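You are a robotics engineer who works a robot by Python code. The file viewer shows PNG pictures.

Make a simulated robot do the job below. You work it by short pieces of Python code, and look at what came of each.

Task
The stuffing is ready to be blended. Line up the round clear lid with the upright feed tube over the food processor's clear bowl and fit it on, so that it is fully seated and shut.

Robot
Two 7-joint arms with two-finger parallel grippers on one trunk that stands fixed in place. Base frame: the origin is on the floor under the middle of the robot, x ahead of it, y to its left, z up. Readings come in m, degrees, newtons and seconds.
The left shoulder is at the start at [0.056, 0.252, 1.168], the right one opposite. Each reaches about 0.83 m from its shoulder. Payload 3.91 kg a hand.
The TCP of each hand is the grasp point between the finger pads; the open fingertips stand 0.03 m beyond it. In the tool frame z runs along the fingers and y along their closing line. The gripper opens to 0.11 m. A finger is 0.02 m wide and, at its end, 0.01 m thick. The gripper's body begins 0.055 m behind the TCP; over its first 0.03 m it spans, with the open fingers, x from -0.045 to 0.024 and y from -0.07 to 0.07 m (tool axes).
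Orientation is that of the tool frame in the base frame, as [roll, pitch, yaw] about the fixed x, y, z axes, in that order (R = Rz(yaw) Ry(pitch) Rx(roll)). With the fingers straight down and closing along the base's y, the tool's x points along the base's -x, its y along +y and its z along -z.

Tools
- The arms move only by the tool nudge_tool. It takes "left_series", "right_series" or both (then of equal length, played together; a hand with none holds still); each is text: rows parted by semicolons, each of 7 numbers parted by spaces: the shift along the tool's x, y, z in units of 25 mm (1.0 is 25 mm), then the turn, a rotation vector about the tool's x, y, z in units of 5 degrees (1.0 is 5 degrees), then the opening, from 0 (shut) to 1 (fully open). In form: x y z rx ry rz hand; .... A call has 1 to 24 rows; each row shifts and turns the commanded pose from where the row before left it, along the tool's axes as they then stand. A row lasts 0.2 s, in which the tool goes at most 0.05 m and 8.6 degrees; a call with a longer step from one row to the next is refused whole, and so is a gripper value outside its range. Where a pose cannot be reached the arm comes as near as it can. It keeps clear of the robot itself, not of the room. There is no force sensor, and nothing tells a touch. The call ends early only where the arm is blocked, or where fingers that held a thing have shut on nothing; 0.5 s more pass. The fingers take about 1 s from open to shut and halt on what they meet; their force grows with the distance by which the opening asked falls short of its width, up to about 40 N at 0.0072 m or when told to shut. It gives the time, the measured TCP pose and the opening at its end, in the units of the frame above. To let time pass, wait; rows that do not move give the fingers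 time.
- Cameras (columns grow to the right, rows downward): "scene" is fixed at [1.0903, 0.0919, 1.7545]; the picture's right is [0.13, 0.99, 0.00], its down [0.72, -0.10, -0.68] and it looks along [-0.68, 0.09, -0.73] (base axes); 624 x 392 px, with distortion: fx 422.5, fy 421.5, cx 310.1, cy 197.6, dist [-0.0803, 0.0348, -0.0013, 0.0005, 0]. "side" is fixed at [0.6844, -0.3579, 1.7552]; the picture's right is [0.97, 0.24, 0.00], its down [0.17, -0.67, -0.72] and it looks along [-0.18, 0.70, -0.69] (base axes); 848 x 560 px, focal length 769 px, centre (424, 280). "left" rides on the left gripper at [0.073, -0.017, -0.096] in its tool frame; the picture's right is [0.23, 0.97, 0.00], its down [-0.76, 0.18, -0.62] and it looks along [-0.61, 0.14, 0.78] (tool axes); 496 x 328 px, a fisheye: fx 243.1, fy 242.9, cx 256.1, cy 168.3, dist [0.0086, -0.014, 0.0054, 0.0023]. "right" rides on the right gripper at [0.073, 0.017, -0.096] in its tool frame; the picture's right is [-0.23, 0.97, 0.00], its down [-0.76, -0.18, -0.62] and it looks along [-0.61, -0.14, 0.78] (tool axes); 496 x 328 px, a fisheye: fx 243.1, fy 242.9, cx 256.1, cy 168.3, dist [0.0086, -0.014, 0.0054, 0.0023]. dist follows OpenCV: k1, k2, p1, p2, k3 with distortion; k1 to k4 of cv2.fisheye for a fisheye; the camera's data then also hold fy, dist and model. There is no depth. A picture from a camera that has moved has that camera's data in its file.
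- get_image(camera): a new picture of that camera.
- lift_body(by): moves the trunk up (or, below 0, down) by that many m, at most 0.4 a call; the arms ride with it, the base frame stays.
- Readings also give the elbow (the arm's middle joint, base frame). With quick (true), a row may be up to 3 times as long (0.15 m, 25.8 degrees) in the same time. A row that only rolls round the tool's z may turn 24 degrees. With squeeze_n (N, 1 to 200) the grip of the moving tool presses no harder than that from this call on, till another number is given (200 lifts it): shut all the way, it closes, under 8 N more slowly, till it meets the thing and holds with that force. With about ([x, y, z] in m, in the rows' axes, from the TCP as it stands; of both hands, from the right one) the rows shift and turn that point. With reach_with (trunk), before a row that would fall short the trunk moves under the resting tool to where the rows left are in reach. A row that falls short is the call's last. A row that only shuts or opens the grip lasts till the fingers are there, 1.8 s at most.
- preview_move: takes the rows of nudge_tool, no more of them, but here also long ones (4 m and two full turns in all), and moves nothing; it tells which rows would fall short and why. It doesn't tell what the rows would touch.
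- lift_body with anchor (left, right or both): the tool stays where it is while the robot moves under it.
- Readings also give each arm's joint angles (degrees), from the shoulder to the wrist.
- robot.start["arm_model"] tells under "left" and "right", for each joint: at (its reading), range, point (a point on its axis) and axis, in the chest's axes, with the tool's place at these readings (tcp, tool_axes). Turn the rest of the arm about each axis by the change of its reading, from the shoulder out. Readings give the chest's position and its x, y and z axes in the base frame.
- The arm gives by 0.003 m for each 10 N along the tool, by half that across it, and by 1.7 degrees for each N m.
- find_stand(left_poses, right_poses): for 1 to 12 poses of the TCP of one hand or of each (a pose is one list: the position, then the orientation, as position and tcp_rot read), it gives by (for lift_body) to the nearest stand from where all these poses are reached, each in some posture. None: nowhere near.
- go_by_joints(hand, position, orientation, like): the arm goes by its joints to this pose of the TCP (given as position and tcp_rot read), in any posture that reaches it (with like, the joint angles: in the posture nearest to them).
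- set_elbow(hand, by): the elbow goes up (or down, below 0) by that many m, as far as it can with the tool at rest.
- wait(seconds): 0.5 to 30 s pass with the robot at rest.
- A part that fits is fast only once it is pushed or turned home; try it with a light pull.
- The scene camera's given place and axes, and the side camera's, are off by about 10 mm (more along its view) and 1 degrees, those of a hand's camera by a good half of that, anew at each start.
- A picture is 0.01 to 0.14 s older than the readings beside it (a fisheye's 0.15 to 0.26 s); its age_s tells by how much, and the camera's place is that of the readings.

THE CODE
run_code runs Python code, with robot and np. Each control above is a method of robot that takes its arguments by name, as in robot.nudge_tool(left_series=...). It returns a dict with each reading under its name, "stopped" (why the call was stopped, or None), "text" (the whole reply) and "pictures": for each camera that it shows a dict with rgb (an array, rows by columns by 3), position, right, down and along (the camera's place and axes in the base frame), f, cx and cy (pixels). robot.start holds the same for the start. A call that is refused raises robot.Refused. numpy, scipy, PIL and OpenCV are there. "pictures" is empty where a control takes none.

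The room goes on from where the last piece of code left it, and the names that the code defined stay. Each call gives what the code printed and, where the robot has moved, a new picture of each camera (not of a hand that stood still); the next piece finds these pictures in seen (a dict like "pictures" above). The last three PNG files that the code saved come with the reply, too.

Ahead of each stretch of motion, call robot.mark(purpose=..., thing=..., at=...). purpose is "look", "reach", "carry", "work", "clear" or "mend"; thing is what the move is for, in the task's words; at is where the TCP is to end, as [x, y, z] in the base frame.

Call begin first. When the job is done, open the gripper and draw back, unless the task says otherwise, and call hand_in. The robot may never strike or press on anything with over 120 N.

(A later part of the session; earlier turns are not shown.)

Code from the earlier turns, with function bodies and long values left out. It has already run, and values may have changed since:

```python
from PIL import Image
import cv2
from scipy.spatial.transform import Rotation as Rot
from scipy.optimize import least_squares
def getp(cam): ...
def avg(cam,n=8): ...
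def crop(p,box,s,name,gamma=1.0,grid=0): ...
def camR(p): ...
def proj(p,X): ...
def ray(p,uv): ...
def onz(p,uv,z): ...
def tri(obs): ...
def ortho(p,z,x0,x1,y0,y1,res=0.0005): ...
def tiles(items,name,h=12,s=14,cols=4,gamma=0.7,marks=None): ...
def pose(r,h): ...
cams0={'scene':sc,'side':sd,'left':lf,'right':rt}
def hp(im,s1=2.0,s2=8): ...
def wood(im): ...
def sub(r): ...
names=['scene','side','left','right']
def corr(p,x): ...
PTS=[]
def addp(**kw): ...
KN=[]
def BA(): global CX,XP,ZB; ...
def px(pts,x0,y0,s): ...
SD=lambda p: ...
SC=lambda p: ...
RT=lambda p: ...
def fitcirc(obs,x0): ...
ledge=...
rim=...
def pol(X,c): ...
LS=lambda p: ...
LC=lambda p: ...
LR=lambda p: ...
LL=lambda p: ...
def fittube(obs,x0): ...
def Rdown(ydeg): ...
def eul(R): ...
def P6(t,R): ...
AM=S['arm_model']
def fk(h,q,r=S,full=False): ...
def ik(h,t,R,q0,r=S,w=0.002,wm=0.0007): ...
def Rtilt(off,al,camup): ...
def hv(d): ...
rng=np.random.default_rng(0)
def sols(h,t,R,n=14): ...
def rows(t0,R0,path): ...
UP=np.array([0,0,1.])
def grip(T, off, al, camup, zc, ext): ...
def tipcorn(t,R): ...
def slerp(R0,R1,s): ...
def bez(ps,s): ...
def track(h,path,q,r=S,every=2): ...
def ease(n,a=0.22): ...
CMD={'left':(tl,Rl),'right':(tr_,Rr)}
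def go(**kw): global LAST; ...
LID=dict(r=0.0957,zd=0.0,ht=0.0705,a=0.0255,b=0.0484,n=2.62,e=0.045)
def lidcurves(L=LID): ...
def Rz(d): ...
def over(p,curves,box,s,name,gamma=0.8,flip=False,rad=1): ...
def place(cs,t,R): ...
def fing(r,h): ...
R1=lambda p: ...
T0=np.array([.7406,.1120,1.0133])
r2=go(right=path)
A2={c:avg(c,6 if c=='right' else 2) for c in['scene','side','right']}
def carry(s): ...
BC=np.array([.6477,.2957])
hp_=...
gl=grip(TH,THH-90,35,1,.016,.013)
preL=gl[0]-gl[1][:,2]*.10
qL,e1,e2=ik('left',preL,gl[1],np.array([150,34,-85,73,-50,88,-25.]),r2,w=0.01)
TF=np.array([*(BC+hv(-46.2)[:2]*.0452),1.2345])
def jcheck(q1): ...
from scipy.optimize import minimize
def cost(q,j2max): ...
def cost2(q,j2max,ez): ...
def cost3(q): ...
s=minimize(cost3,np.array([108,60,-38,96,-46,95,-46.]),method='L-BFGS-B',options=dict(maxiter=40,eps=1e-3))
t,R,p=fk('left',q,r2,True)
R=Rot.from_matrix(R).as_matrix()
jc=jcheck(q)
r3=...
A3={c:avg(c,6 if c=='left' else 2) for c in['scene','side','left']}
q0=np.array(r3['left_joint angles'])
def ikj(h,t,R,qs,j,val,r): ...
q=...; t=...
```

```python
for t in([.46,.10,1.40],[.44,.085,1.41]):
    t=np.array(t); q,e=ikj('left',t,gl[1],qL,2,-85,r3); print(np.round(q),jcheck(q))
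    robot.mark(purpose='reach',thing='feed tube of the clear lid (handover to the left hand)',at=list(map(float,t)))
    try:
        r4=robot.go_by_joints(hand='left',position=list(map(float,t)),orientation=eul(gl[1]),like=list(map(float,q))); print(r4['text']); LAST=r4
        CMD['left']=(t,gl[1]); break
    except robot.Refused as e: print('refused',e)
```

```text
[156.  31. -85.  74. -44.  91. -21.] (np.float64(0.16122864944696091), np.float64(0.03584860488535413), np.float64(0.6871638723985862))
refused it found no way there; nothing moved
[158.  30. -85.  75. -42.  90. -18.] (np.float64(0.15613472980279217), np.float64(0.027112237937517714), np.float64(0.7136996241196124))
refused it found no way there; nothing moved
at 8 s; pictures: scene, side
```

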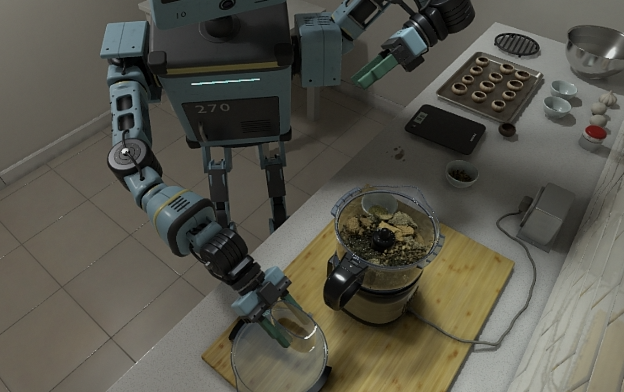

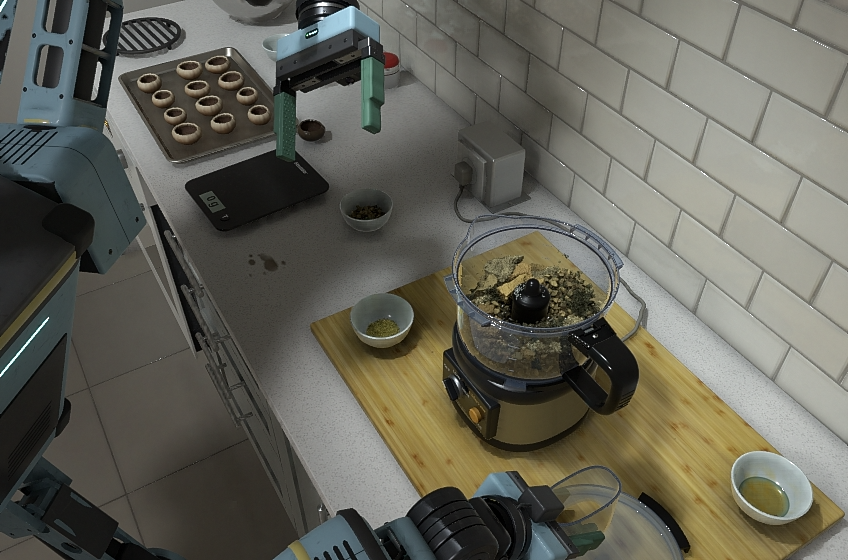

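```python
def jc2(qa,qb):
    ss=np.linspace(0,1,21); F=[fk('left',qa+(qb-qa)*s,r3) for s in ss]; ts=np.array([f[0] for f in F])
    a,b=ts[0],ts[-1]
    rot=max(np.degrees(np.linalg.norm(Rot.from_matrix(slerp(F[0][1],F[-1][1],s).T@f[1]).as_rotvec())) for s,f in zip(ss,F))
    return np.linalg.norm(ts-(a+ss[:,None]*(b-a)),axis=1).max(), min(a[2],b[2])-ts[:,2].min(), rot
print(jc2(np.array(r2['left_joint angles']),np.array([104.6,62.3,-25.5,101.8,-53.5,93.3,-53.6])))
print(jc2(q0,q))
for t in([.44,.04,1.25],[.40,.02,1.25],[.40,.0,1.32],[.36,.0,1.36],[.42,.14,1.28],[.38,.14,1.3],[.40,.2,1.28]):
    t=np.array(t); qs=qL.copy(); print(t)
    for j3 in(-85,-55,-30,-10,10):
        q,e=ikj('left',t,gl[1],qs,2,j3,r3); qs=q
        print('  ',np.round(q),round(e,1),np.round(jcheck(q)[0],3),np.round(jc2(q0,q),3))
```

```text
(np.float64(0.17253436440010925), np.float64(0.02659085314594778), np.float64(30.238017854578725))
(np.float64(0.24062112901731122), np.float64(0.027118519856429657), np.float64(41.82115447222697))
[0.44 0.04 1.25]
   [143.  35. -85. 102. -56.  70.  -8.] 0.0 0.131 [ 0.21   0.022 36.18 ]
   [120.  28. -55. 102. -74.  90.   1.] 0.0 0.131 [ 0.207  0.049 28.129]
   [105.  12. -30. 102. -91. 114.   4.] 0.0 0.152 [ 0.212  0.08  22.725]
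   [ 97.   7. -20. 106. -97. 115.   3.] 13.4 0.157 [ 0.209  0.087 17.174]
   [  91.    2.  -11.  109. -101.  115.   -0.] 28.2 0.16 [ 0.205  0.092 12.715]
[0.4  0.02 1.25]
   [146.  34. -85. 109. -56.  67.  -1.] 0.0 0.119 [ 0.2    0.013 36.769]
   [122.  27. -55. 109. -74.  89.   9.] 0.0 0.122 [ 0.198  0.045 29.174]
   [104.   9. -30. 109. -90. 115.  13.] 0.0 0.15 [ 0.205  0.082 24.968]
   [ 97.   5. -21. 112. -95. 115.  11.] 14.6 0.156 [ 0.202  0.09  19.862]
   [ 90.   0. -13. 115. -98. 115.   8.] 29.9 0.16 [ 0.2    0.096 15.652]
[0.4  0.   1.32]
   [153.  28. -85.  97. -49.  72.  -4.] 0.0 0.125 [ 0.223  0.046 41.026]
   [131.  21. -55.  97. -69.  92.   8.] 0.0 0.117 [ 0.221  0.073 32.467]
   [116.   5. -30.  97. -88. 115.  13.] 0.2 0.124 [ 0.225  0.104 26.193]
   [109.   1. -21. 101. -93. 115.  12.] 14.8 0.124 [ 0.221  0.113 20.002]
   [103.  -4. -13. 104. -97. 115.  10.] 30.0 0.125 [ 0.219  0.12  14.896]
[0.36 0.   1.36]
   [160.  28. -85.  96. -43.  74.  -1.] 0.0 0.123 [ 0.221  0.023 42.94 ]
   [139.  21. -55.  96. -64.  92.  12.] 0.0 0.112 [ 0.217  0.046 34.572]
   [123.   4. -30.  96. -82. 115.  19.] 0.0 0.113 [ 0.219  0.075 28.592]
   [116.   0. -21. 101. -87. 115.  20.] 14.5 0.111 [ 0.215  0.084 22.405]
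   [110.  -4. -13. 104. -91. 115.  19.] 29.8 0.109 [ 0.212  0.09  17.368]
[0.42 0.14 1.28]
   [148.  49. -85. 105. -49.  79. -16.] 0.0 0.131 [ 0.181  0.031 32.511]
   [125.  44. -55. 105. -62.  93.  -6.] 0.0 0.121 [ 0.172  0.043 25.637]
   [110.  30. -30. 105. -74. 111.   2.] 0.0 0.124 [ 0.17   0.06  21.671]
   [101.  24. -17. 109. -80. 115.   3.] 10.5 0.124 [ 0.165  0.066 17.173]
   [ 95.  19.  -7. 113. -84. 115.   3.] 24.2 0.124 [ 0.159  0.068 13.476]
[0.38 0.14 1.3 ]
   [153.  51. -85. 109. -45.  79. -12.] 0.0 0.123 [ 0.17   0.03  33.088]
   [130.  46. -55. 109. -57.  93.  -1.] 0.0 0.114 [ 0.159  0.042 26.682]
   [114.  32. -30. 109. -68. 110.   8.] 0.0 0.115 [ 0.157  0.059 23.475]
   [105.  24. -17. 113. -74. 115.  11.] 9.8 0.116 [ 0.153  0.066 19.55 ]
   [ 99.  20.  -7. 116. -77. 115.  12.] 23.7 0.116 [ 0.147  0.068 15.767]
[0.4  0.2  1.28]
   [149.  59. -85. 108. -46.  84. -20.] 0.0 0.135 [ 0.163  0.028 29.558]
   [126.  54. -55. 108. -56.  95. -11.] 0.0 0.123 [ 0.15   0.033 23.349]
   [110.  42. -30. 108. -65. 110.  -2.] 0.0 0.122 [ 0.145  0.044 20.17 ]
   [101.  34. -15. 111. -71. 115.   1.] 8.1 0.122 [ 0.14   0.048 16.941]
   [ 94.  30.  -4. 115. -75. 115.   2.] 21.0 0.121 [ 0.133  0.048 14.051]
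at 8 s; pictures: none, as the robot has not moved
```

```python
res=[]
for i in range(260):
    t=rng.uniform([.36,-.02,1.19],[.56,.16,1.34]); offd=rng.uniform(100,135)
    R=Rtilt(offd,35,1); q,e=ikj('left',t,R,qL,2,-88,r3)
    if e<.1 and q[1]<34:
        m=jc2(q0,q); res.append((max(m[0]/.2,m[1]/.05),m,t,offd,q))
res.sort(key=lambda a:a[0])
for a in res[:15]: print(round(a[0],2),np.round(a[1],3),a[2],round(a[3]),np.round(a[4]))
```

```text
0.9 [ 0.181  0.003 36.048] [0.365  0.0133 1.2263] 126 [153.  33. -88. 123. -72.  64.  42.]
0.93 [ 0.186  0.023 37.338] [0.3713 0.0227 1.2719] 131 [158.  33. -88. 117. -67.  68.  41.]
0.98 [ 0.196  0.042 38.493] [0.3786 0.0236 1.3106] 129 [161.  32. -88. 110. -61.  71.  34.]
0.99 [ 0.198  0.038 39.41 ] [0.364  0.0225 1.3206] 112 [161.  34. -88. 107. -51.  69.  13.]
0.99 [ 0.198  0.    37.772] [ 0.375  -0.0154  1.2223] 105 [148.  30. -88. 115. -63.  60.  13.]
0.99 [ 0.199  0.003 37.749] [ 0.3751 -0.0183  1.2339] 114 [151.  29. -88. 116. -67.  61.  26.]
1.0 [ 0.199  0.022 36.465] [0.4069 0.0113 1.2483] 124 [151.  32. -88. 113. -69.  66.  31.]
1.0 [ 0.201  0.039 38.526] [0.3834 0.0245 1.311 ] 116 [159.  33. -88. 107. -55.  69.  16.]
1.0 [ 0.201  0.039 39.747] [0.3668 0.004  1.3149] 124 [162.  30. -88. 109. -58.  69.  30.]
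1.01 [ 0.202  0.032 39.993] [0.363  0.0049 1.3112] 112 [160.  31. -88. 108. -52.  67.  15.]
1.01 [ 0.203  0.014 38.185] [ 0.3878 -0.0053  1.2588] 111 [152.  30. -88. 111. -60.  64.  16.]
1.02 [ 0.203  0.013 37.115] [ 0.4053 -0.0141  1.2171] 127 [148.  28. -88. 115. -77.  65.  41.]
1.03 [ 0.206  0.016 39.186] [ 0.3844 -0.0062  1.2701] 106 [153.  30. -88. 108. -56.  64.   9.]
1.03 [ 0.207  0.041 39.629] [ 0.3898 -0.0043  1.3006] 130 [159.  27. -88. 108. -64.  70.  37.]
1.04 [ 0.207  0.016 39.989] [ 0.3745 -0.0168  1.277 ] 107 [154.  29. -88. 108. -55.  64.  11.]
at 8 s; pictures: none, as the robot has not moved
```

```python
def jac(h,q,r):
    t,R=fk(h,q,r); J=np.zeros((6,7))
    for i in range(7):
        d=np.zeros(7); d[i]=.01; t2,R2=fk(h,q+d,r); W=R2@np.linalg.inv(R)
        J[:3,i]=(t2-t)/.01; J[3:,i]=np.array([W[2,1]-W[1,2],W[0,2]-W[2,0],W[1,0]-W[0,1]])/2/.01
    return J
def swivel(q,n=60,step=5):
    t,R=fk('left',q,r3); R=Rot.from_matrix(R).as_matrix(); prev=None
    for sgn in(1,-1):
        qq=q.copy(); prev=None; print('dir',sgn)
        for i in range(n):
            J=jac('left',qq,r3); v=np.linalg.svd(J)[2][-1]
            v=v*np.sign(v[0])*sgn if prev is None else v*np.sign(v@prev); prev=v
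            qq=qq+v*step; a,B=fk('left',qq,r3); qq=qq+np.linalg.pinv(J)@np.r_[t-a,Rot.from_matrix(R@B.T).as_rotvec()]
            if i%4==3: print('  ',np.round(qq),fk('left',qq,r3,True)[2][3])
swivel(q0)
```

```text
dir 1
   [  29.  130.    9.  102.    3.   68. -105.] [0.066  0.5041 1.3864]
   [ 25. 122.  19. 102.  -7.  68. -95.] [0.079  0.5298 1.3513]
   [ 18. 115.  32. 102. -16.  69. -87.] [0.0949 0.5466 1.3194]
   [  9. 110.  46. 102. -23.  72. -81.] [0.1102 0.556  1.2939]
   [ -2. 108.  60. 102. -28.  74. -76.] [0.1236 0.5607 1.2742]
   [-14. 106.  75. 102. -32.  76. -72.] [0.1355 0.5629 1.2583]
   [-27. 106.  90. 102. -35.  78. -69.] [0.1469 0.5636 1.2441]
   [-39. 106. 105. 102. -39.  80. -66.] [0.1588 0.5629 1.2303]
   [-51. 108. 120. 102. -42.  83. -63.] [0.1725 0.5606 1.2156]
   [-63. 110. 135. 102. -46.  86. -60.] [0.1898 0.5557 1.1985]
   [-72. 115. 149. 102. -51.  91. -55.] [0.2135 0.5455 1.1779]
   [-79. 123. 163. 102. -57.  98. -50.] [0.2452 0.526  1.1547]
   [-82. 133. 174. 102. -64. 108. -45.] [0.2825 0.4941 1.1343]
   [-83. 143. 184. 102. -71. 118. -40.] [0.3193 0.4512 1.1228]
   [-81. 154. 193. 102. -78. 130. -36.] [0.3509 0.4008 1.1233]
dir -1
   [  29.  148.   -8.  102.   26.   73. -126.] [0.0598 0.4288 1.4512]
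   [  26.  158.  -16.  102.   36.   78. -135.] [0.0694 0.3817 1.4754]
   [  23.  168.  -24.  102.   46.   86. -144.] [0.0885 0.3315 1.4908]
   [  17.  178.  -33.  102.   54.   94. -151.] [0.1162 0.2819 1.4953]
   [  11.  186.  -43.  102.   62.  104. -158.] [0.1506 0.2371 1.4881]
   [   3.  193.  -54.  102.   69.  114. -163.] [0.1888 0.2004 1.4702]
   [  -6.  198.  -65.  102.   75.  125. -166.] [0.2277 0.1739 1.4438]
   [ -16.  201.  -77.  102.   81.  135. -169.] [0.265  0.1581 1.4111]
   [ -26.  202.  -89.  102.   87.  145. -171.] [0.2992 0.1526 1.3743]
   [ -36.  201. -101.  102.   95.  155. -171.] [0.3289 0.1569 1.3353]
   [ -44.  199. -112.  102.  106.  164. -166.] [0.3514 0.1687 1.2993]
   [ -50.  197. -118.  102.  120.  169. -156.] [0.3638 0.1805 1.2755]
   [ -53.  195. -122.  102.  134.  172. -144.] [0.3698 0.1885 1.2622]
   [ -54.  194. -124.  102.  149.  173. -131.] [0.3733 0.1941 1.2538]
   [ -56.  193. -126.  102.  164.  174. -117.] [0.3757 0.1986 1.2475]
at 8 s; pictures: none, as the robot has not moved
```

```python
import time
cands=[([.51,.075,1.24],110),([.49,.06,1.24],110),([.47,.04,1.24],110),([.46,.05,1.23],120),([.44,.025,1.23],115),([.42,.015,1.23],120),([.40,.01,1.23],120),([.385,.01,1.24],124),([.365,.013,1.226],126)]
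done=False
for t,offd in cands:
    t=np.array(t); R=Rtilt(offd,35,1); q,e=ikj('left',t,R,qL,2,-88,r3); print(t,np.round(q),np.round(jc2(q0,q),3))
    if q[1]>34: continue
    robot.mark(purpose='reach',thing='feed tube of the clear lid (handover to the left hand)',at=list(map(float,t)))
    t_=time.time()
    try:
        r4=robot.go_by_joints(hand='left',position=list(map(float,t)),orientation=eul(R),like=list(map(float,q))); print(r4['text']); LAST=r4
        CMD['left']=(t,R); done=True; OFFL=offd; break
    except robot.Refused as e: print('refused',e,time.time()-t_)
```

```text
[0.51  0.075 1.24 ] [141.  36. -88.  94. -61.  71.  -8.] [ 0.224  0.036 34.923]
[0.49 0.06 1.24] [142.  36. -88.  98. -62.  70.  -4.] [ 0.22   0.032 35.17 ]
[0.47 0.04 1.24] [143.  34. -88. 101. -62.  68.   1.] [ 0.217  0.028 35.781]
[0.46 0.05 1.23] [144.  37. -88. 108. -69.  67.  16.] [ 0.206  0.027 33.927]
[0.44  0.025 1.23 ] [145.  34. -88. 109. -67.  65.  14.] [ 0.207  0.02  35.328]
time: 15.6
left_position: [0.4403, 0.0262, 1.2297]
left_tcp_rot: [-179.9, -35.2, -65.0]
left_gripper_width: 0.11
left_joint angles: [145.8, 34.0, -89.5, 108.9, -66.5, 64.1, 13.8]
left_elbow: [0.3026, 0.4102, 1.3245]
right_position: [0.7288, 0.0985, 0.9745]
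right_tcp_rot: [-180.0, 54.7, -135.1]
right_gripper_width: 0.0513
right_joint angles: [103.5, -2.8, -86.0, 42.4, 79.3, -30.9, 0.6]
right_elbow: [0.3837, -0.2062, 1.1139]
trunk travel left (down, up): [-0.429, 0.086]
chest position: [0.0369, -0.0006, 1.1766]
chest axes: [[0.9168, 0.0, -0.3993], [0.0, 1.0, 0.0], [0.3993, 0.0, 0.9168]]
at 16 s; pictures: scene, left, side
```

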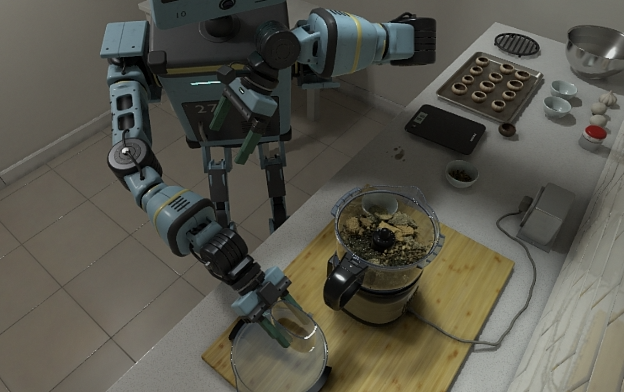

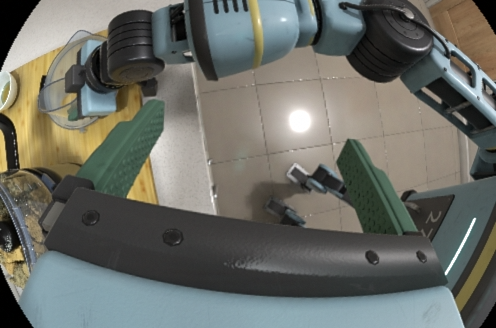

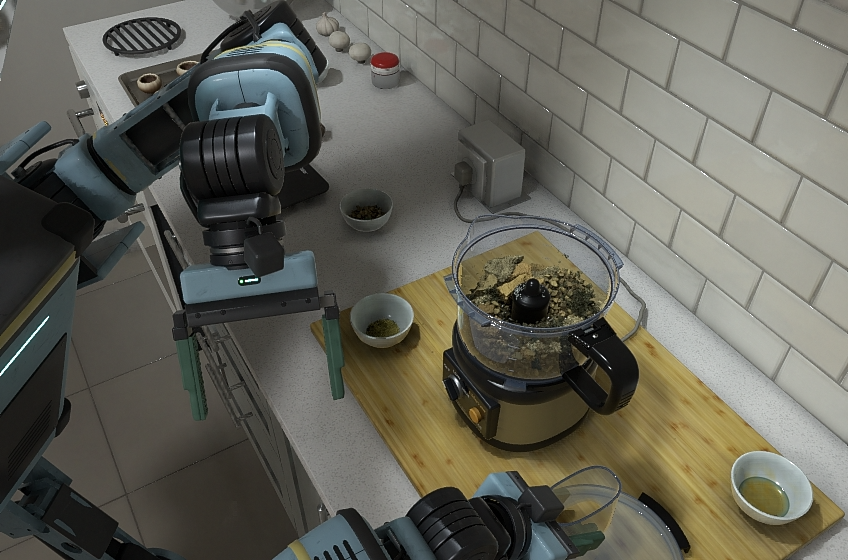

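```python
A4={c:avg(c,6 if c in('left','right') else 2) for c in['scene','side','left','right']}
d=[np.abs(A4[c]['flt']/A4[c]['flt'].mean()-A3[c]['flt']/A3[c]['flt'].mean()).mean(2) for c in('scene','side')]
Image.fromarray(np.clip(np.hstack([np.pad(d[0],((0,168),(0,0))),d[1]])*400,0,255).astype(np.uint8)).save('a.png')
TH=np.array([.505,.025,1.172]); THH=205
def carry(s): return bez([T0,T0+[-.012,-.02,.07],[.59,-.01,1.06],TH],s),134.9+(THH-134.9)*s**1.2
def lidclear(T,th):
    c=T-hv(th)*.0452-UP*.0695; pts=np.vstack(place(lidcurves(),c,Rz(th)))
    return c,round(th),'handle',round(np.linalg.norm(pts[:,None]-hp_[None],axis=2).min(),3),'bowl',round((np.linalg.norm(pts[:,:2]-BC,axis=1)-.106).min(),3)
for s in np.linspace(0,1,13): print(*lidclear(*carry(s)))
gl=grip(TH,THH-90,35,1,.016,.013); preL=gl[0]-gl[1][:,2]*.075
ss=ease(14,.3)
pr=[grip(carry(s)[0],carry(s)[1]+90,55,0,.0515,.008)+(0,) for s in ss]
tl,Rl=CMD['left']; pl=[(tl+(preL-tl)*s,slerp(Rl,gl[1],s),1-.25*s) for s in ss]
track('right',pr,np.array(r4['right_joint angles']),r4,4)
pl2=[gl+(.5,)]+[grip(bez([TH,TH+UP*.12,TF+UP*.06,TF],s),115+(223.8-115)*s,35,1,.016,.013)+(.5,) for s in np.linspace(0,1,9)[1:]]
track('left',pl+pl2,np.array(r4['left_joint angles']),r4,3)
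back=(pr[-1][0]-pr[-1][1][:,2]*.12,pr[-1][1],1)
print(robot.preview_move(left_series=rows(tl,Rl,pl+pl2),right_series=rows(*CMD['right'],pr+[pr[-1]]+[back]*8))['text'])
```

```text
[0.7725 0.08   0.9438] 135 handle 0.037 bowl 0.043
[0.7689 0.0754 0.9595] 138 handle 0.023 bowl 0.049
[0.761  0.069  0.9721] 143 handle 0.024 bowl 0.052
[0.7491 0.0612 0.9824] 148 handle 0.039 bowl 0.054
[0.7336 0.0527 0.9912] 154 handle 0.059 bowl 0.057
[0.715  0.0442 0.9992] 159 handle 0.052 bowl 0.051
[0.6939 0.0365 1.0074] 165 handle 0.052 bowl 0.049
[0.6708 0.0302 1.0164] 172 handle 0.059 bowl 0.053
[0.6464 0.026  1.0271] 178 handle 0.076 bowl 0.056
[0.621  0.0246 1.0403] 185 handle 0.098 bowl 0.058
[0.5955 0.0267 1.0567] 191 handle 0.114 bowl 0.06
[0.5702 0.033  1.0772] 198 handle 0.128 bowl 0.064
[0.546  0.0441 1.1025] 205 handle 0.138 bowl 0.07
0 [0.7272 0.098  0.978 ] [104.  -2. -86.  43.  80. -31.  -0.] 0.0 0.0 elbow [ 0.3821 -0.2102  1.1137]
4 [0.6881 0.0589 1.0203] [103.  10. -76.  58.  95. -42. -25.] 0.0 0.0 elbow [ 0.3836 -0.2813  1.114 ]
8 [0.5957 0.0079 1.0603] [101.  22. -67.  74. 111. -62. -47.] 0.0 0.0 elbow [ 0.369  -0.3502  1.1081]
12 [0.5164 0.0069 1.1277] [105.  20. -63.  76. 123. -81. -57.] 0.0 0.0 elbow [ 0.3749 -0.3433  1.1336]
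13 [0.5126 0.0087 1.1331] [105.  20. -63.  76. 123. -83. -57.] 0.0 0.0 elbow [ 0.3761 -0.3402  1.1364]
0 [0.4407 0.0258 1.23  ] [146.  34. -89. 109. -66.  64.  13.] 0.0 0.0 elbow [0.303  0.4129 1.3241]
3 [0.4497 0.0359 1.2303] [145.  35. -89. 108. -66.  65.  11.] 0.0 0.0 elbow [0.3027 0.4185 1.3186]
6 [0.4614 0.049  1.2307] [144.  36. -89. 106. -66.  67.   8.] 0.0 0.0 elbow [0.302  0.4252 1.312 ]
9 [0.4731 0.0621 1.2311] [143.  38. -88. 104. -66.  68.   5.] 0.0 0.0 elbow [0.3013 0.431  1.3059]
12 [0.482  0.072  1.2313] [142.  38. -88. 103. -65.  69.   3.] 0.0 0.0 elbow [0.3008 0.4349 1.3014]
15 [0.5064 0.0429 1.2095] [143.  33. -93. 102. -75.  64.  22.] 0.0 0.0 elbow [0.3141 0.4058 1.3128]
18 [0.5824 0.1458 1.2687] [ 152.   32. -101.   89.  -83.   77.   47.] 0.0 0.0 elbow [0.2915 0.4026 1.3502]
21 [0.6631 0.2479 1.2519] [ 149.   24. -111.   66.  -91.   86.   67.] 0.0 0.0 elbow [0.3175 0.3608 1.3444]
22 [0.6719 0.2563 1.2324] [ 147.   19. -114.   60.  -92.   89.   77.] 0.0 0.0 elbow [0.3318 0.3363 1.3358]
every row is in reach
at 16 s; pictures: scene, side, a.png
```

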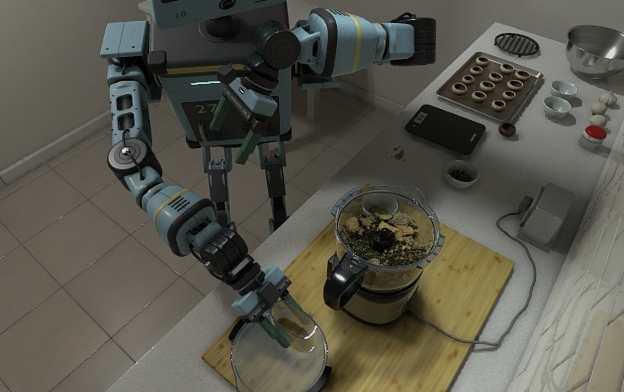

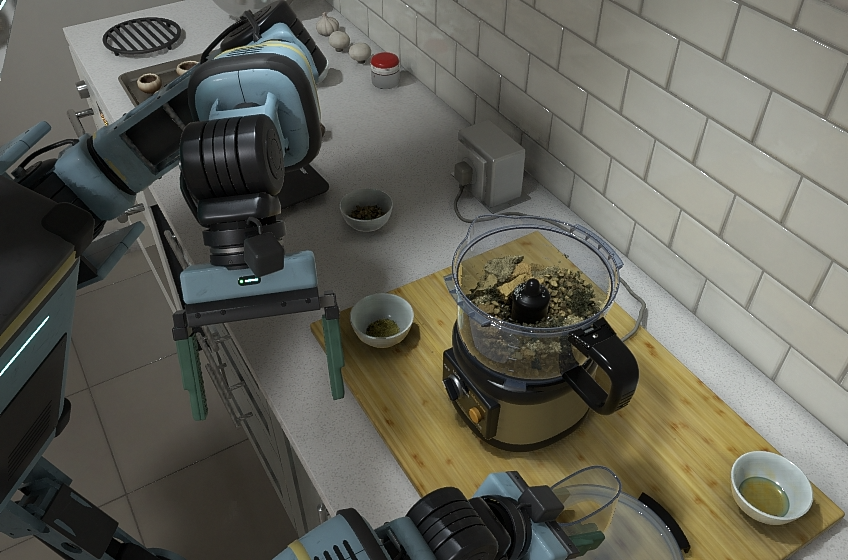

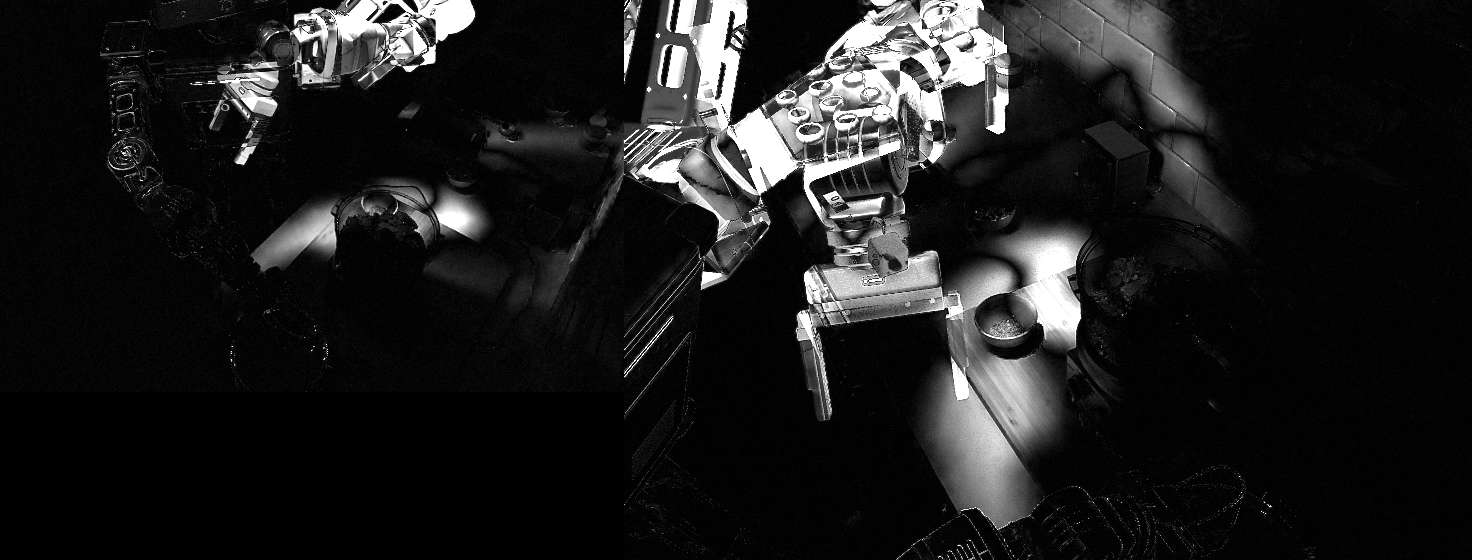

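```python
robot.mark(purpose='carry',thing='clear lid with the feed tube, to the left hand',at=list(map(float,pr[-1][0])))
r5=go(left=pl,right=pr)
A5={c:avg(c,6 if c in('left','right') else 2) for c in names}; C5={n:corr(A5[n],CX[n]) for n in names}
cs=place(lidcurves(),TH-hv(THH)*.0452-UP*.0695,Rz(THH))+fing(r5,'left')
over(C5['left'],cs,(60,0,440,260),3.5,'a.png'); over(C5['scene'],cs,(190,120,320,250),8,'b.png'); over(C5['side'],cs,(220,310,470,560),4.5,'c.png')
```

```text
time: 18.7
left_position: [0.482, 0.0744, 1.232]
left_tcp_rot: [179.8, -35.2, -64.9]
left_gripper_width: 0.0832
left_joint angles: [142.6, 38.5, -88.8, 102.7, -64.6, 68.1, 2.6]
left_elbow: [0.2998, 0.4372, 1.3042]
right_position: [0.5136, 0.0088, 1.1342]
right_tcp_rot: [179.6, 54.6, -65.3]
right_gripper_width: 0.0513
right_joint angles: [106.1, 20.0, -63.5, 75.8, 123.9, -82.3, -57.1]
right_elbow: [0.3785, -0.3413, 1.1373]
left joints allow a turn about the tool's z of: [180.0, -180.0]
right joints allow a turn about the tool's z of: [250.0, -120.0]
trunk travel left (down, up): [-0.429, 0.086]
chest position: [0.0382, 0.0009, 1.1759]
chest axes: [[0.9163, -0.0001, -0.4005], [0.0, 1.0, -0.0002], [0.4005, 0.0001, 0.9163]]
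left err mm [-0.6988  1.575   0.638 ] deg [-0.2505  0.0636 -0.015 ]
right err mm [0.9839 0.1329 1.0813] deg [-0.4599  0.0411  0.0269]
at 19 s; pictures: scene, right, left, side, a.png, b.png, c.png
```

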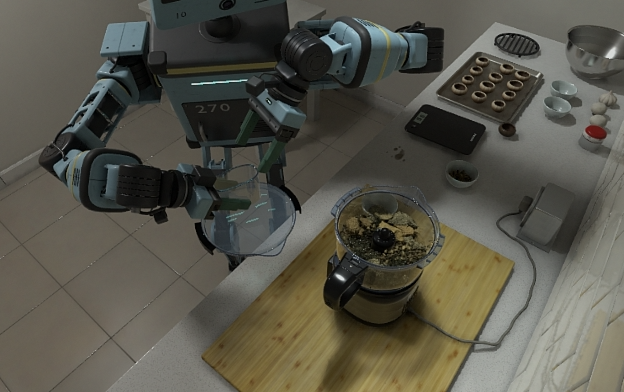

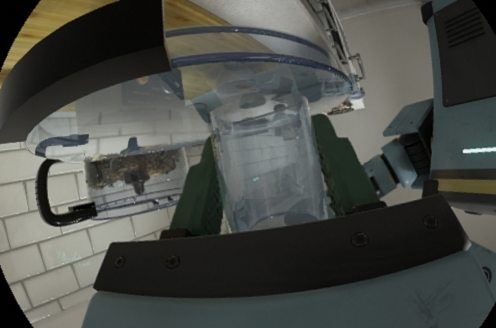

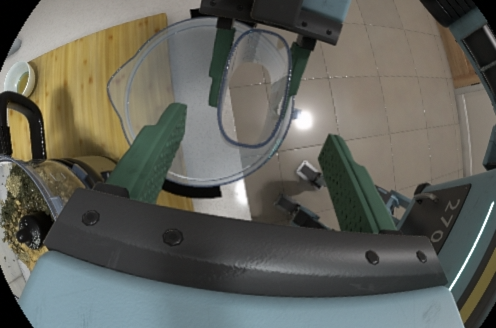

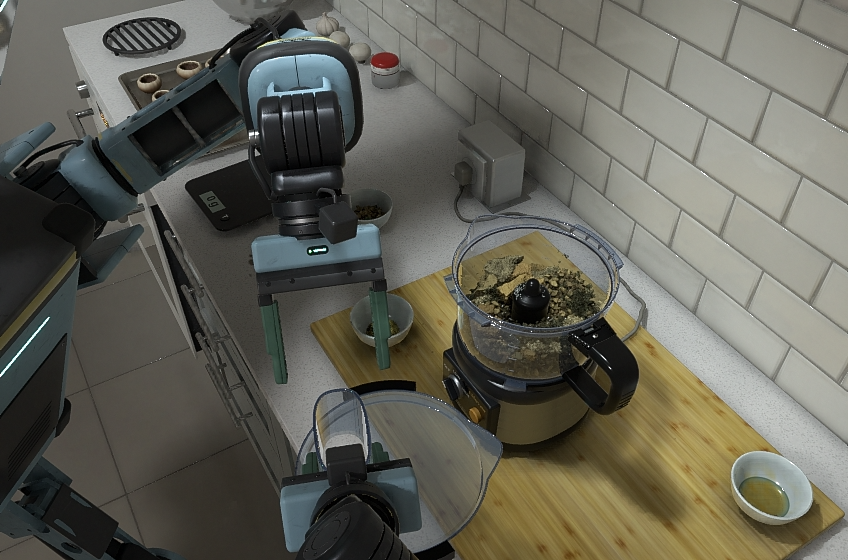

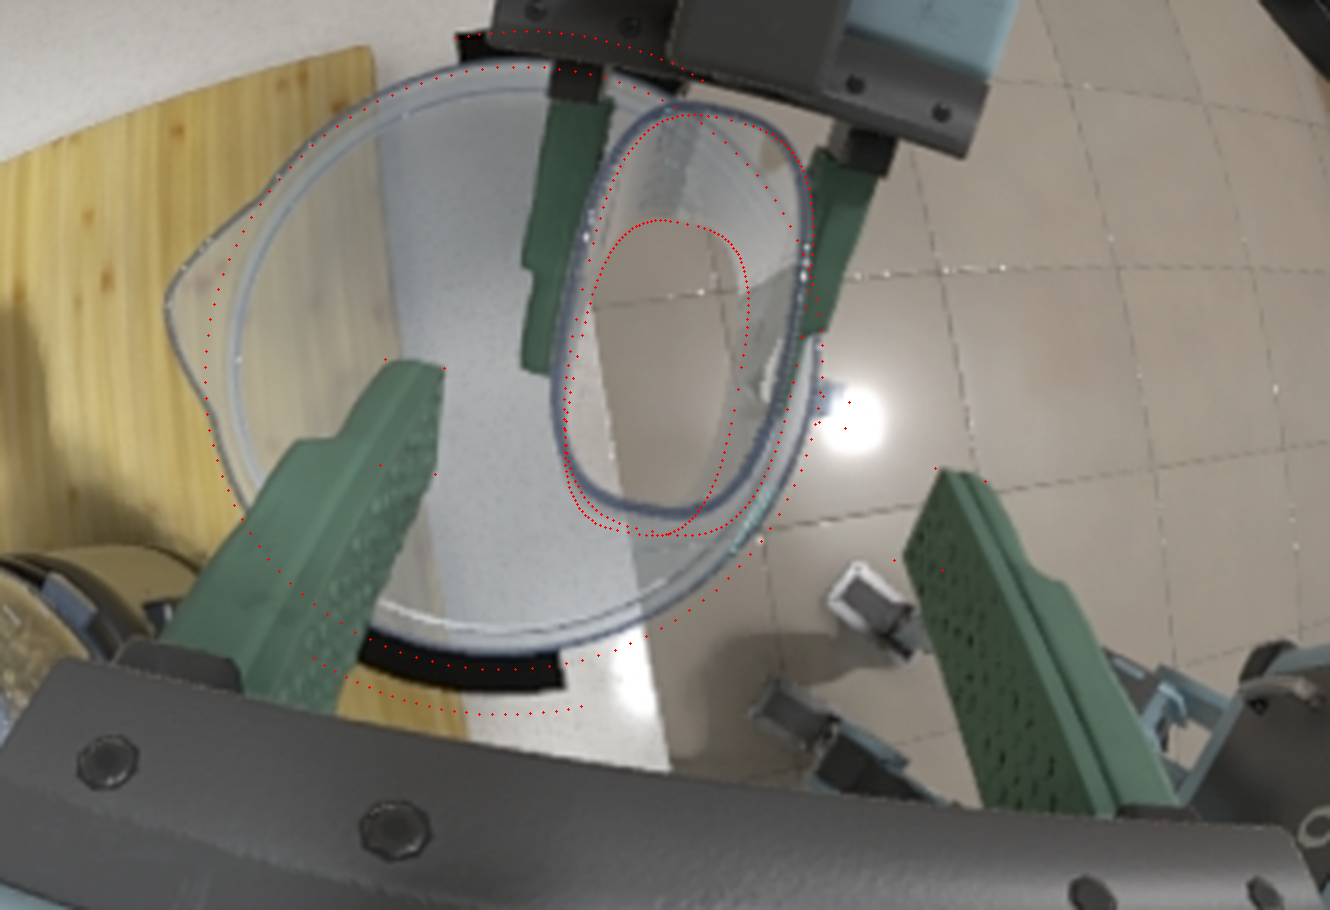

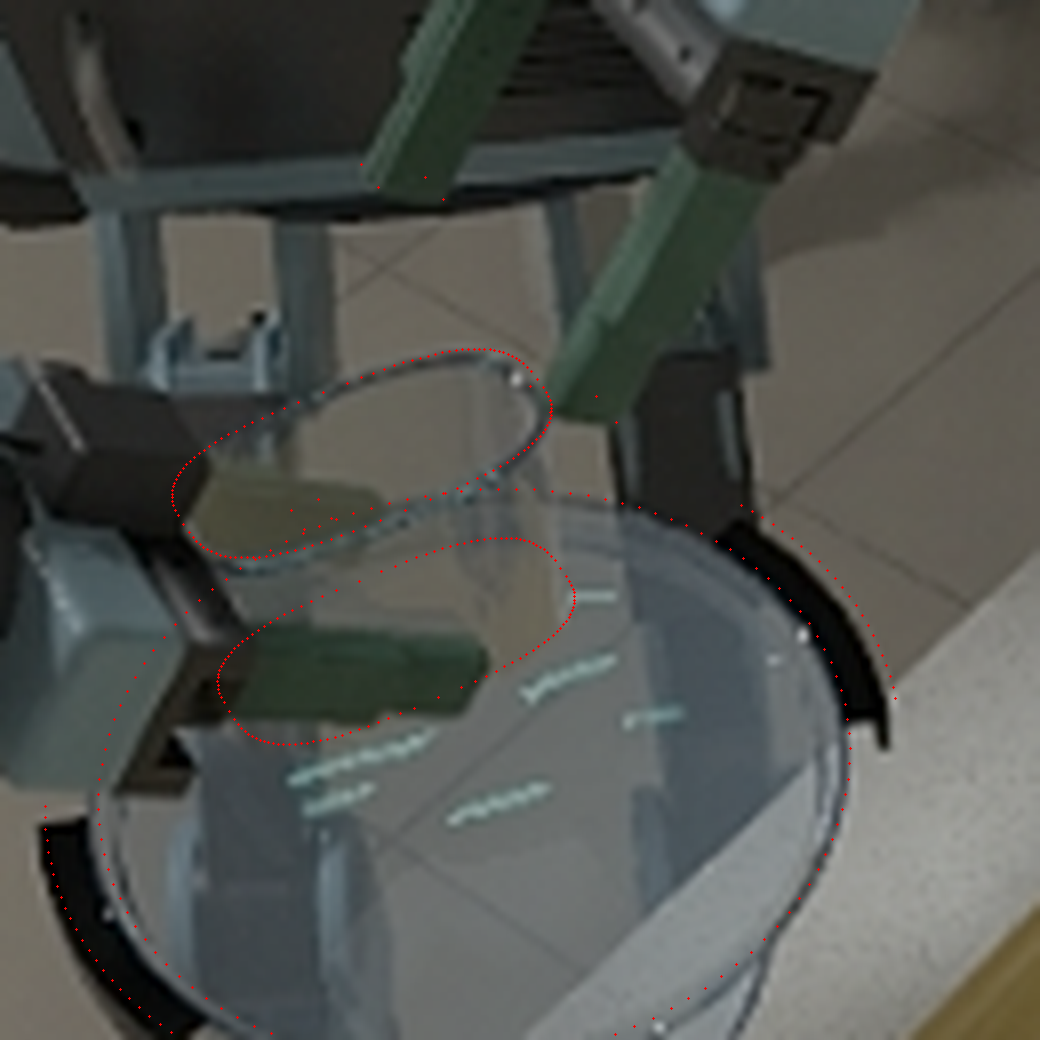

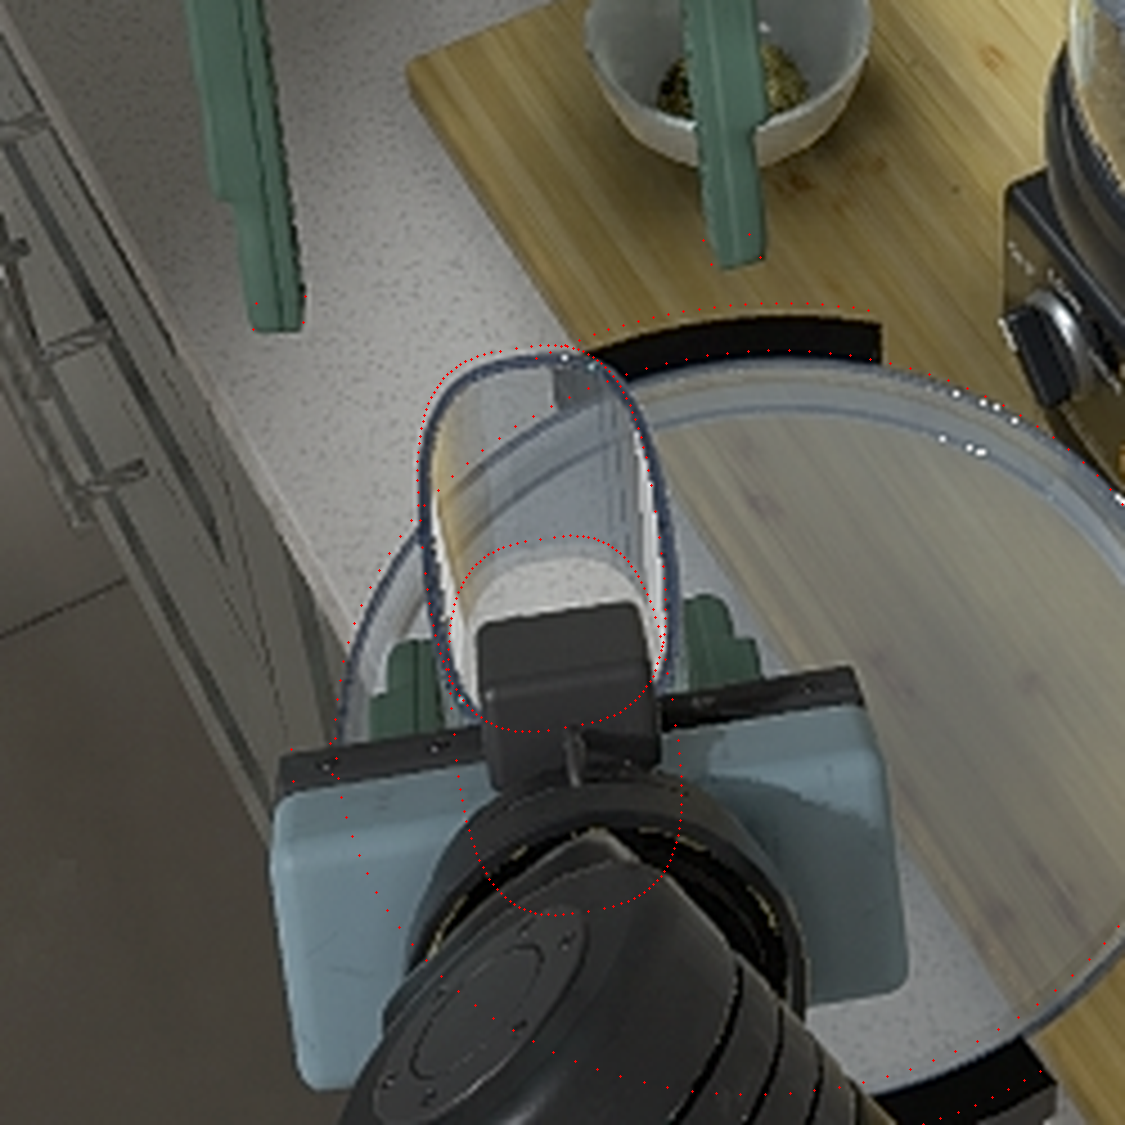

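```python
from scipy.ndimage import minimum_filter, binary_erosion
def addknots(views,ref,thr=.85,nmax=40):
    O=[ortho(corr(p,CX[n]),ZB,0.28,1.08,-0.12,0.68,0.001) for n,p in views]; HH=[hp(o) for o in O]
    WW=[binary_erosion(wood(o),np.ones((21,21))) for o in O]
    H0=HH[ref]; m=(H0==minimum_filter(H0,19))&WW[ref]&(H0<-.04); rc=np.argwhere(m); rc=rc[np.argsort(H0[m])][:nmax]; k=0
    for r,c in rc:
        hh=10;sr=7
        if min(r,c)<20 or max(r,c)>779: continue
        n,p=views[ref]; ob=[(n,p,proj(corr(p,CX[n]),[.28+r*.001,-.12+c*.001,ZB])[0],.4)]
        for j,(n,p) in enumerate(views):
            if j==ref or not WW[j][r,c]: continue
            mm=sub(cv2.matchTemplate(HH[j][r-hh-sr:r+hh+sr+1,c-hh-sr:c+hh+sr+1],H0[r-hh:r+hh+1,c-hh:c+hh+1],cv2.TM_CCOEFF_NORMED))
            if mm and mm[2]>thr: ob.append((n,p,proj(corr(p,CX[n]),[.28+(r-sr+mm[1])*.001,-.12+(c-sr+mm[0])*.001,ZB])[0],.4 if n in('scene','side') else .7))
        if len(ob)>1: PTS.append(dict(obs=ob,plane=True)); k+=1; print([o[0] for o in ob],end=' ')
    print(k)
addknots([('scene',A5['scene']),('side',A5['side']),('left',A5['left'])],0,nmax=28)
L5=lambda p:px(p,60,0,3.5); S5=lambda p:px(p,190,120,8); D5=lambda p:px(p,220,310,4.5)
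t,R=pose(r5,'left'); w=r5['left_gripper_width']/2
KN.append(('side',A5['side'],D5((303,331)),t+R@np.array([.0097,w,.03]),0.8))
KN.append(('side',A5['side'],D5((720,269)),t+R@np.array([.0097,-w,.03]),0.8))
KN.append(('scene',A5['scene'],S5((440,204)),t+R@np.array([-.0097,w,.03]),0.7))
KN.append(('scene',A5['scene'],S5((610,422)),t+R@np.array([-.009,-w-.009,.03]),0.8))
import io,contextlib
with contextlib.redirect_stdout(io.StringIO()) as f_: sdv=BA()
print(f_.getvalue()[:1000])
C0={n:corr(cams0[n],CX[n]) for n in names}; C5={n:corr(A5[n],CX[n]) for n in names}
print('ledge',fitcirc([(C0[n],u) for n,u in ledge],[.65,.29,1.16,.08])[0]); print('rim',fitcirc([(C0[n],u) for n,u in rim],[.65,.29,1.16,.08])[0])
def lidres(t,R,obs,L=LID):
    out=[]
    for kind,p,uv in obs:
        o=R.T@(p['position']-t); d=ray(p,uv)@R; z={'top':L['ht'],'rim':-.0015,'foot':0}[kind]
        X=o+d*((z-o[2])/d[:,2])[:,None]
        if kind=='rim': e=np.hypot(X[:,0],X[:,1])-L['r']
        else:
            a=X[:,0]-L['e']; b=X[:,1]; q=(np.abs(a/L['a'])**L['n']+np.abs(b/L['b'])**L['n'])**(1/L['n']); e=np.hypot(a,b)*(1-1/q)
        out.append(e*1000)
    return np.concatenate(out)
def fitlid(obs,t0,R0,free=False):
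    ks=['r','ht','a','b','e'] if free else []
    def un(x):
        L=dict(LID); L.update({k:LID[k]+x[6+i] for i,k in enumerate(ks)}); return t0+x[:3],Rot.from_rotvec(x[3:6]).as_matrix()@R0,L
    def f(x):
        t,R,L=un(x); return lidres(t,R,obs,L)
    s=least_squares(f,np.zeros(6+len(ks)),loss='soft_l1',x_scale=.01); t,R,L=un(s.x)
    print('lid',t,np.round(eul(R),2),'top',t+R@[L['e'],0,L['ht']],'rms',np.sqrt(np.mean(s.fun**2)),{k:round(L[k],4) for k in ks}); return t,R,L,s.fun
ob5=[('top',C5['left'],L5([(690,103),(750,118),(795,165),(806,247),(798,330),(775,420),(745,480),(700,510),(660,512),(600,496),(565,450),(556,390),(568,305),(587,225),(620,150),(655,114)])),
('rim',C5['left'],L5([(290,160),(380,93),(470,66),(540,62),(815,370),(805,450),(760,530),(700,585),(620,628),(520,653),(430,648),(240,495),(215,435)])),
('top',C5['scene'],S5([(310,403),(400,368),(470,357),(520,378),(545,415),(520,460),(470,492),(400,522),(320,552),(245,572)])),
('rim',C5['scene'],S5([(560,497),(650,513),(760,575),(830,680),(847,770),(815,875),(93,810),(110,900),(170,990)])),
('top',C5['side'],D5([(425,480),(440,405),(490,368),(565,356),(620,385),(650,455),(668,540),(675,620),(432,580),(450,680)])),
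('rim',C5['side'],D5([(345,690),(375,590),(500,442),(700,366),(800,360),(900,373),(1000,410),(1100,480),(1100,960),(1000,1040),(900,1078)]))]
print('plan',TH-hv(THH)*.0452-UP*.0695,TH)
fitlid(ob5,TH-hv(THH)*.0452-UP*.0695,Rz(THH))
t5,R5,L5_,e=fitlid(ob5,TH-hv(THH)*.0452-UP*.0695,Rz(THH),True); print(np.round(e,1))
cs=place(lidcurves(L5_),t5,R5)+fing(r5,'right')
over(C5['left'],cs,(60,0,440,260),3.5,'a.png'); over(C5['right'],cs,(0,0,400,260),3.5,'b.png')
crop(A2['right'],(0,0,400,260),3.5,'c.png',0.8)
```

```text
['scene', 'side', 'left'] ['scene', 'side'] ['scene', 'side'] ['scene', 'side'] ['scene', 'side', 'left'] ['scene', 'side', 'left'] 6
{'scene': array([ 0.0103,  0.0054, -0.0101, -0.0183, -0.0066, -0.0097]), 'side': array([-0.0006, -0.0025, -0.0083, -0.0028, -0.0052, -0.0047]), 'left': array([-0.0001,  0.0028,  0.005 ,  0.0056,  0.005 ,  0.0039]), 'right': array([-0.0074, -0.0008, -0.0002,  0.0013, -0.0059, -0.003 ])} 0.9295123702216154 0.0006673274922459383
rms 0.6528697514239247
[ 1.5  0.8 -0.8 -1.5 -0.5 -0.8 -0.1 -0.4 -0.7 -0.2 -0.4 -0.4 -0.   0.7  0.7  0.8  0.7  0.5 -1.8 -0.2 -0.   0.2 -0.8 -0.4  1.1 -0.3 -0.1 -0.2 -0.2
  0.5 -1.3  0.2  1.  -1.   0.5 -0.5 -0.3  1.2 -1.2  1.4  0.8 -0.2  0.7  0.3 -0.6 -0.4 -1.5  0.7  0.5 -0.3  0.8  0.  -0.7  0.1 -0.2  0.3  1.1  1.1
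  0.7  1.3  3.9 -0.8  0.9  1.3  0.5 -1.8 -1.8 -0.6  0.4 -0.5  0.3 -0.1]
[-0.2 -0.2  0.1  0.   0.1 -0.5  0.2  0.4 -0.  -0.3 -0.1  0.1 -0.1  0.2 -0.1 -0.  -0.7  0.  -0.2 -0.5 -0.   0.1  0.1  0.7 -0.2  0.3  0.1 -0.   0.
 -0.5 -0.3  0.1 -0.1  0.1  0.3  0.1 -0.4 -0.1  0.  -0.2  0.1  0.6  0.3 -0.6 -0.1  0.  -0.1 -0.2  0.1  0.4 -0.1 -0.4  0.2  0.6  0.3  0.   0.1
ledge [0.6471 0.2951 1.1509 0.0883]
rim [0.6473 0.2949 1.1618 0.095 ]
plan [0.546  0.0441 1.1025] [0.505 0.025 1.172]
lid [0.548  0.042  1.1024] [  -0.23   -0.53 -154.88] top [0.5078 0.0229 1.1723] rms 1.0326556640321634 {}
lid [0.5487 0.0422 1.1044] [  -0.14   -1.59 -155.04] top [0.5078 0.023  1.1724] rms 0.8418118785945802 {'r': np.float64(0.0941), 'ht': np.float64(0.0667), 'a': np.float64(0.0242), 'b': np.float64(0.0472), 'e': np.float64(0.0471)}
[ 0.8 -0.2 -1.8 -0.7  0.3 -0.5 -0.9 -1.2 -0.7 -0.4  0.1  0.9  0.7  0.6 -0.2 -0.   1.   0.9 -0.4 -0.6 -1.6  0.7  0.4 -0.9 -1.8 -1.2 -0.3 -1.2 -0.
 -0.4  0.2  0.1  0.2  0.7  0.1  0.3 -0.2 -0.7  0.7 -1.2  1.   1.6  0.7  1.4  0.6 -0.2  0.4  1.6  0.6  0.8  0.1  0.7 -0.3 -1.1 -0.5 -0.9  0.6  1.5
  1.2  1.2  1.2 -0.6 -0.7 -0.4 -0.2  0.3 -1.2 -0.4 -0.8]
at 19 s; pictures: a.png, b.png, c.png
```

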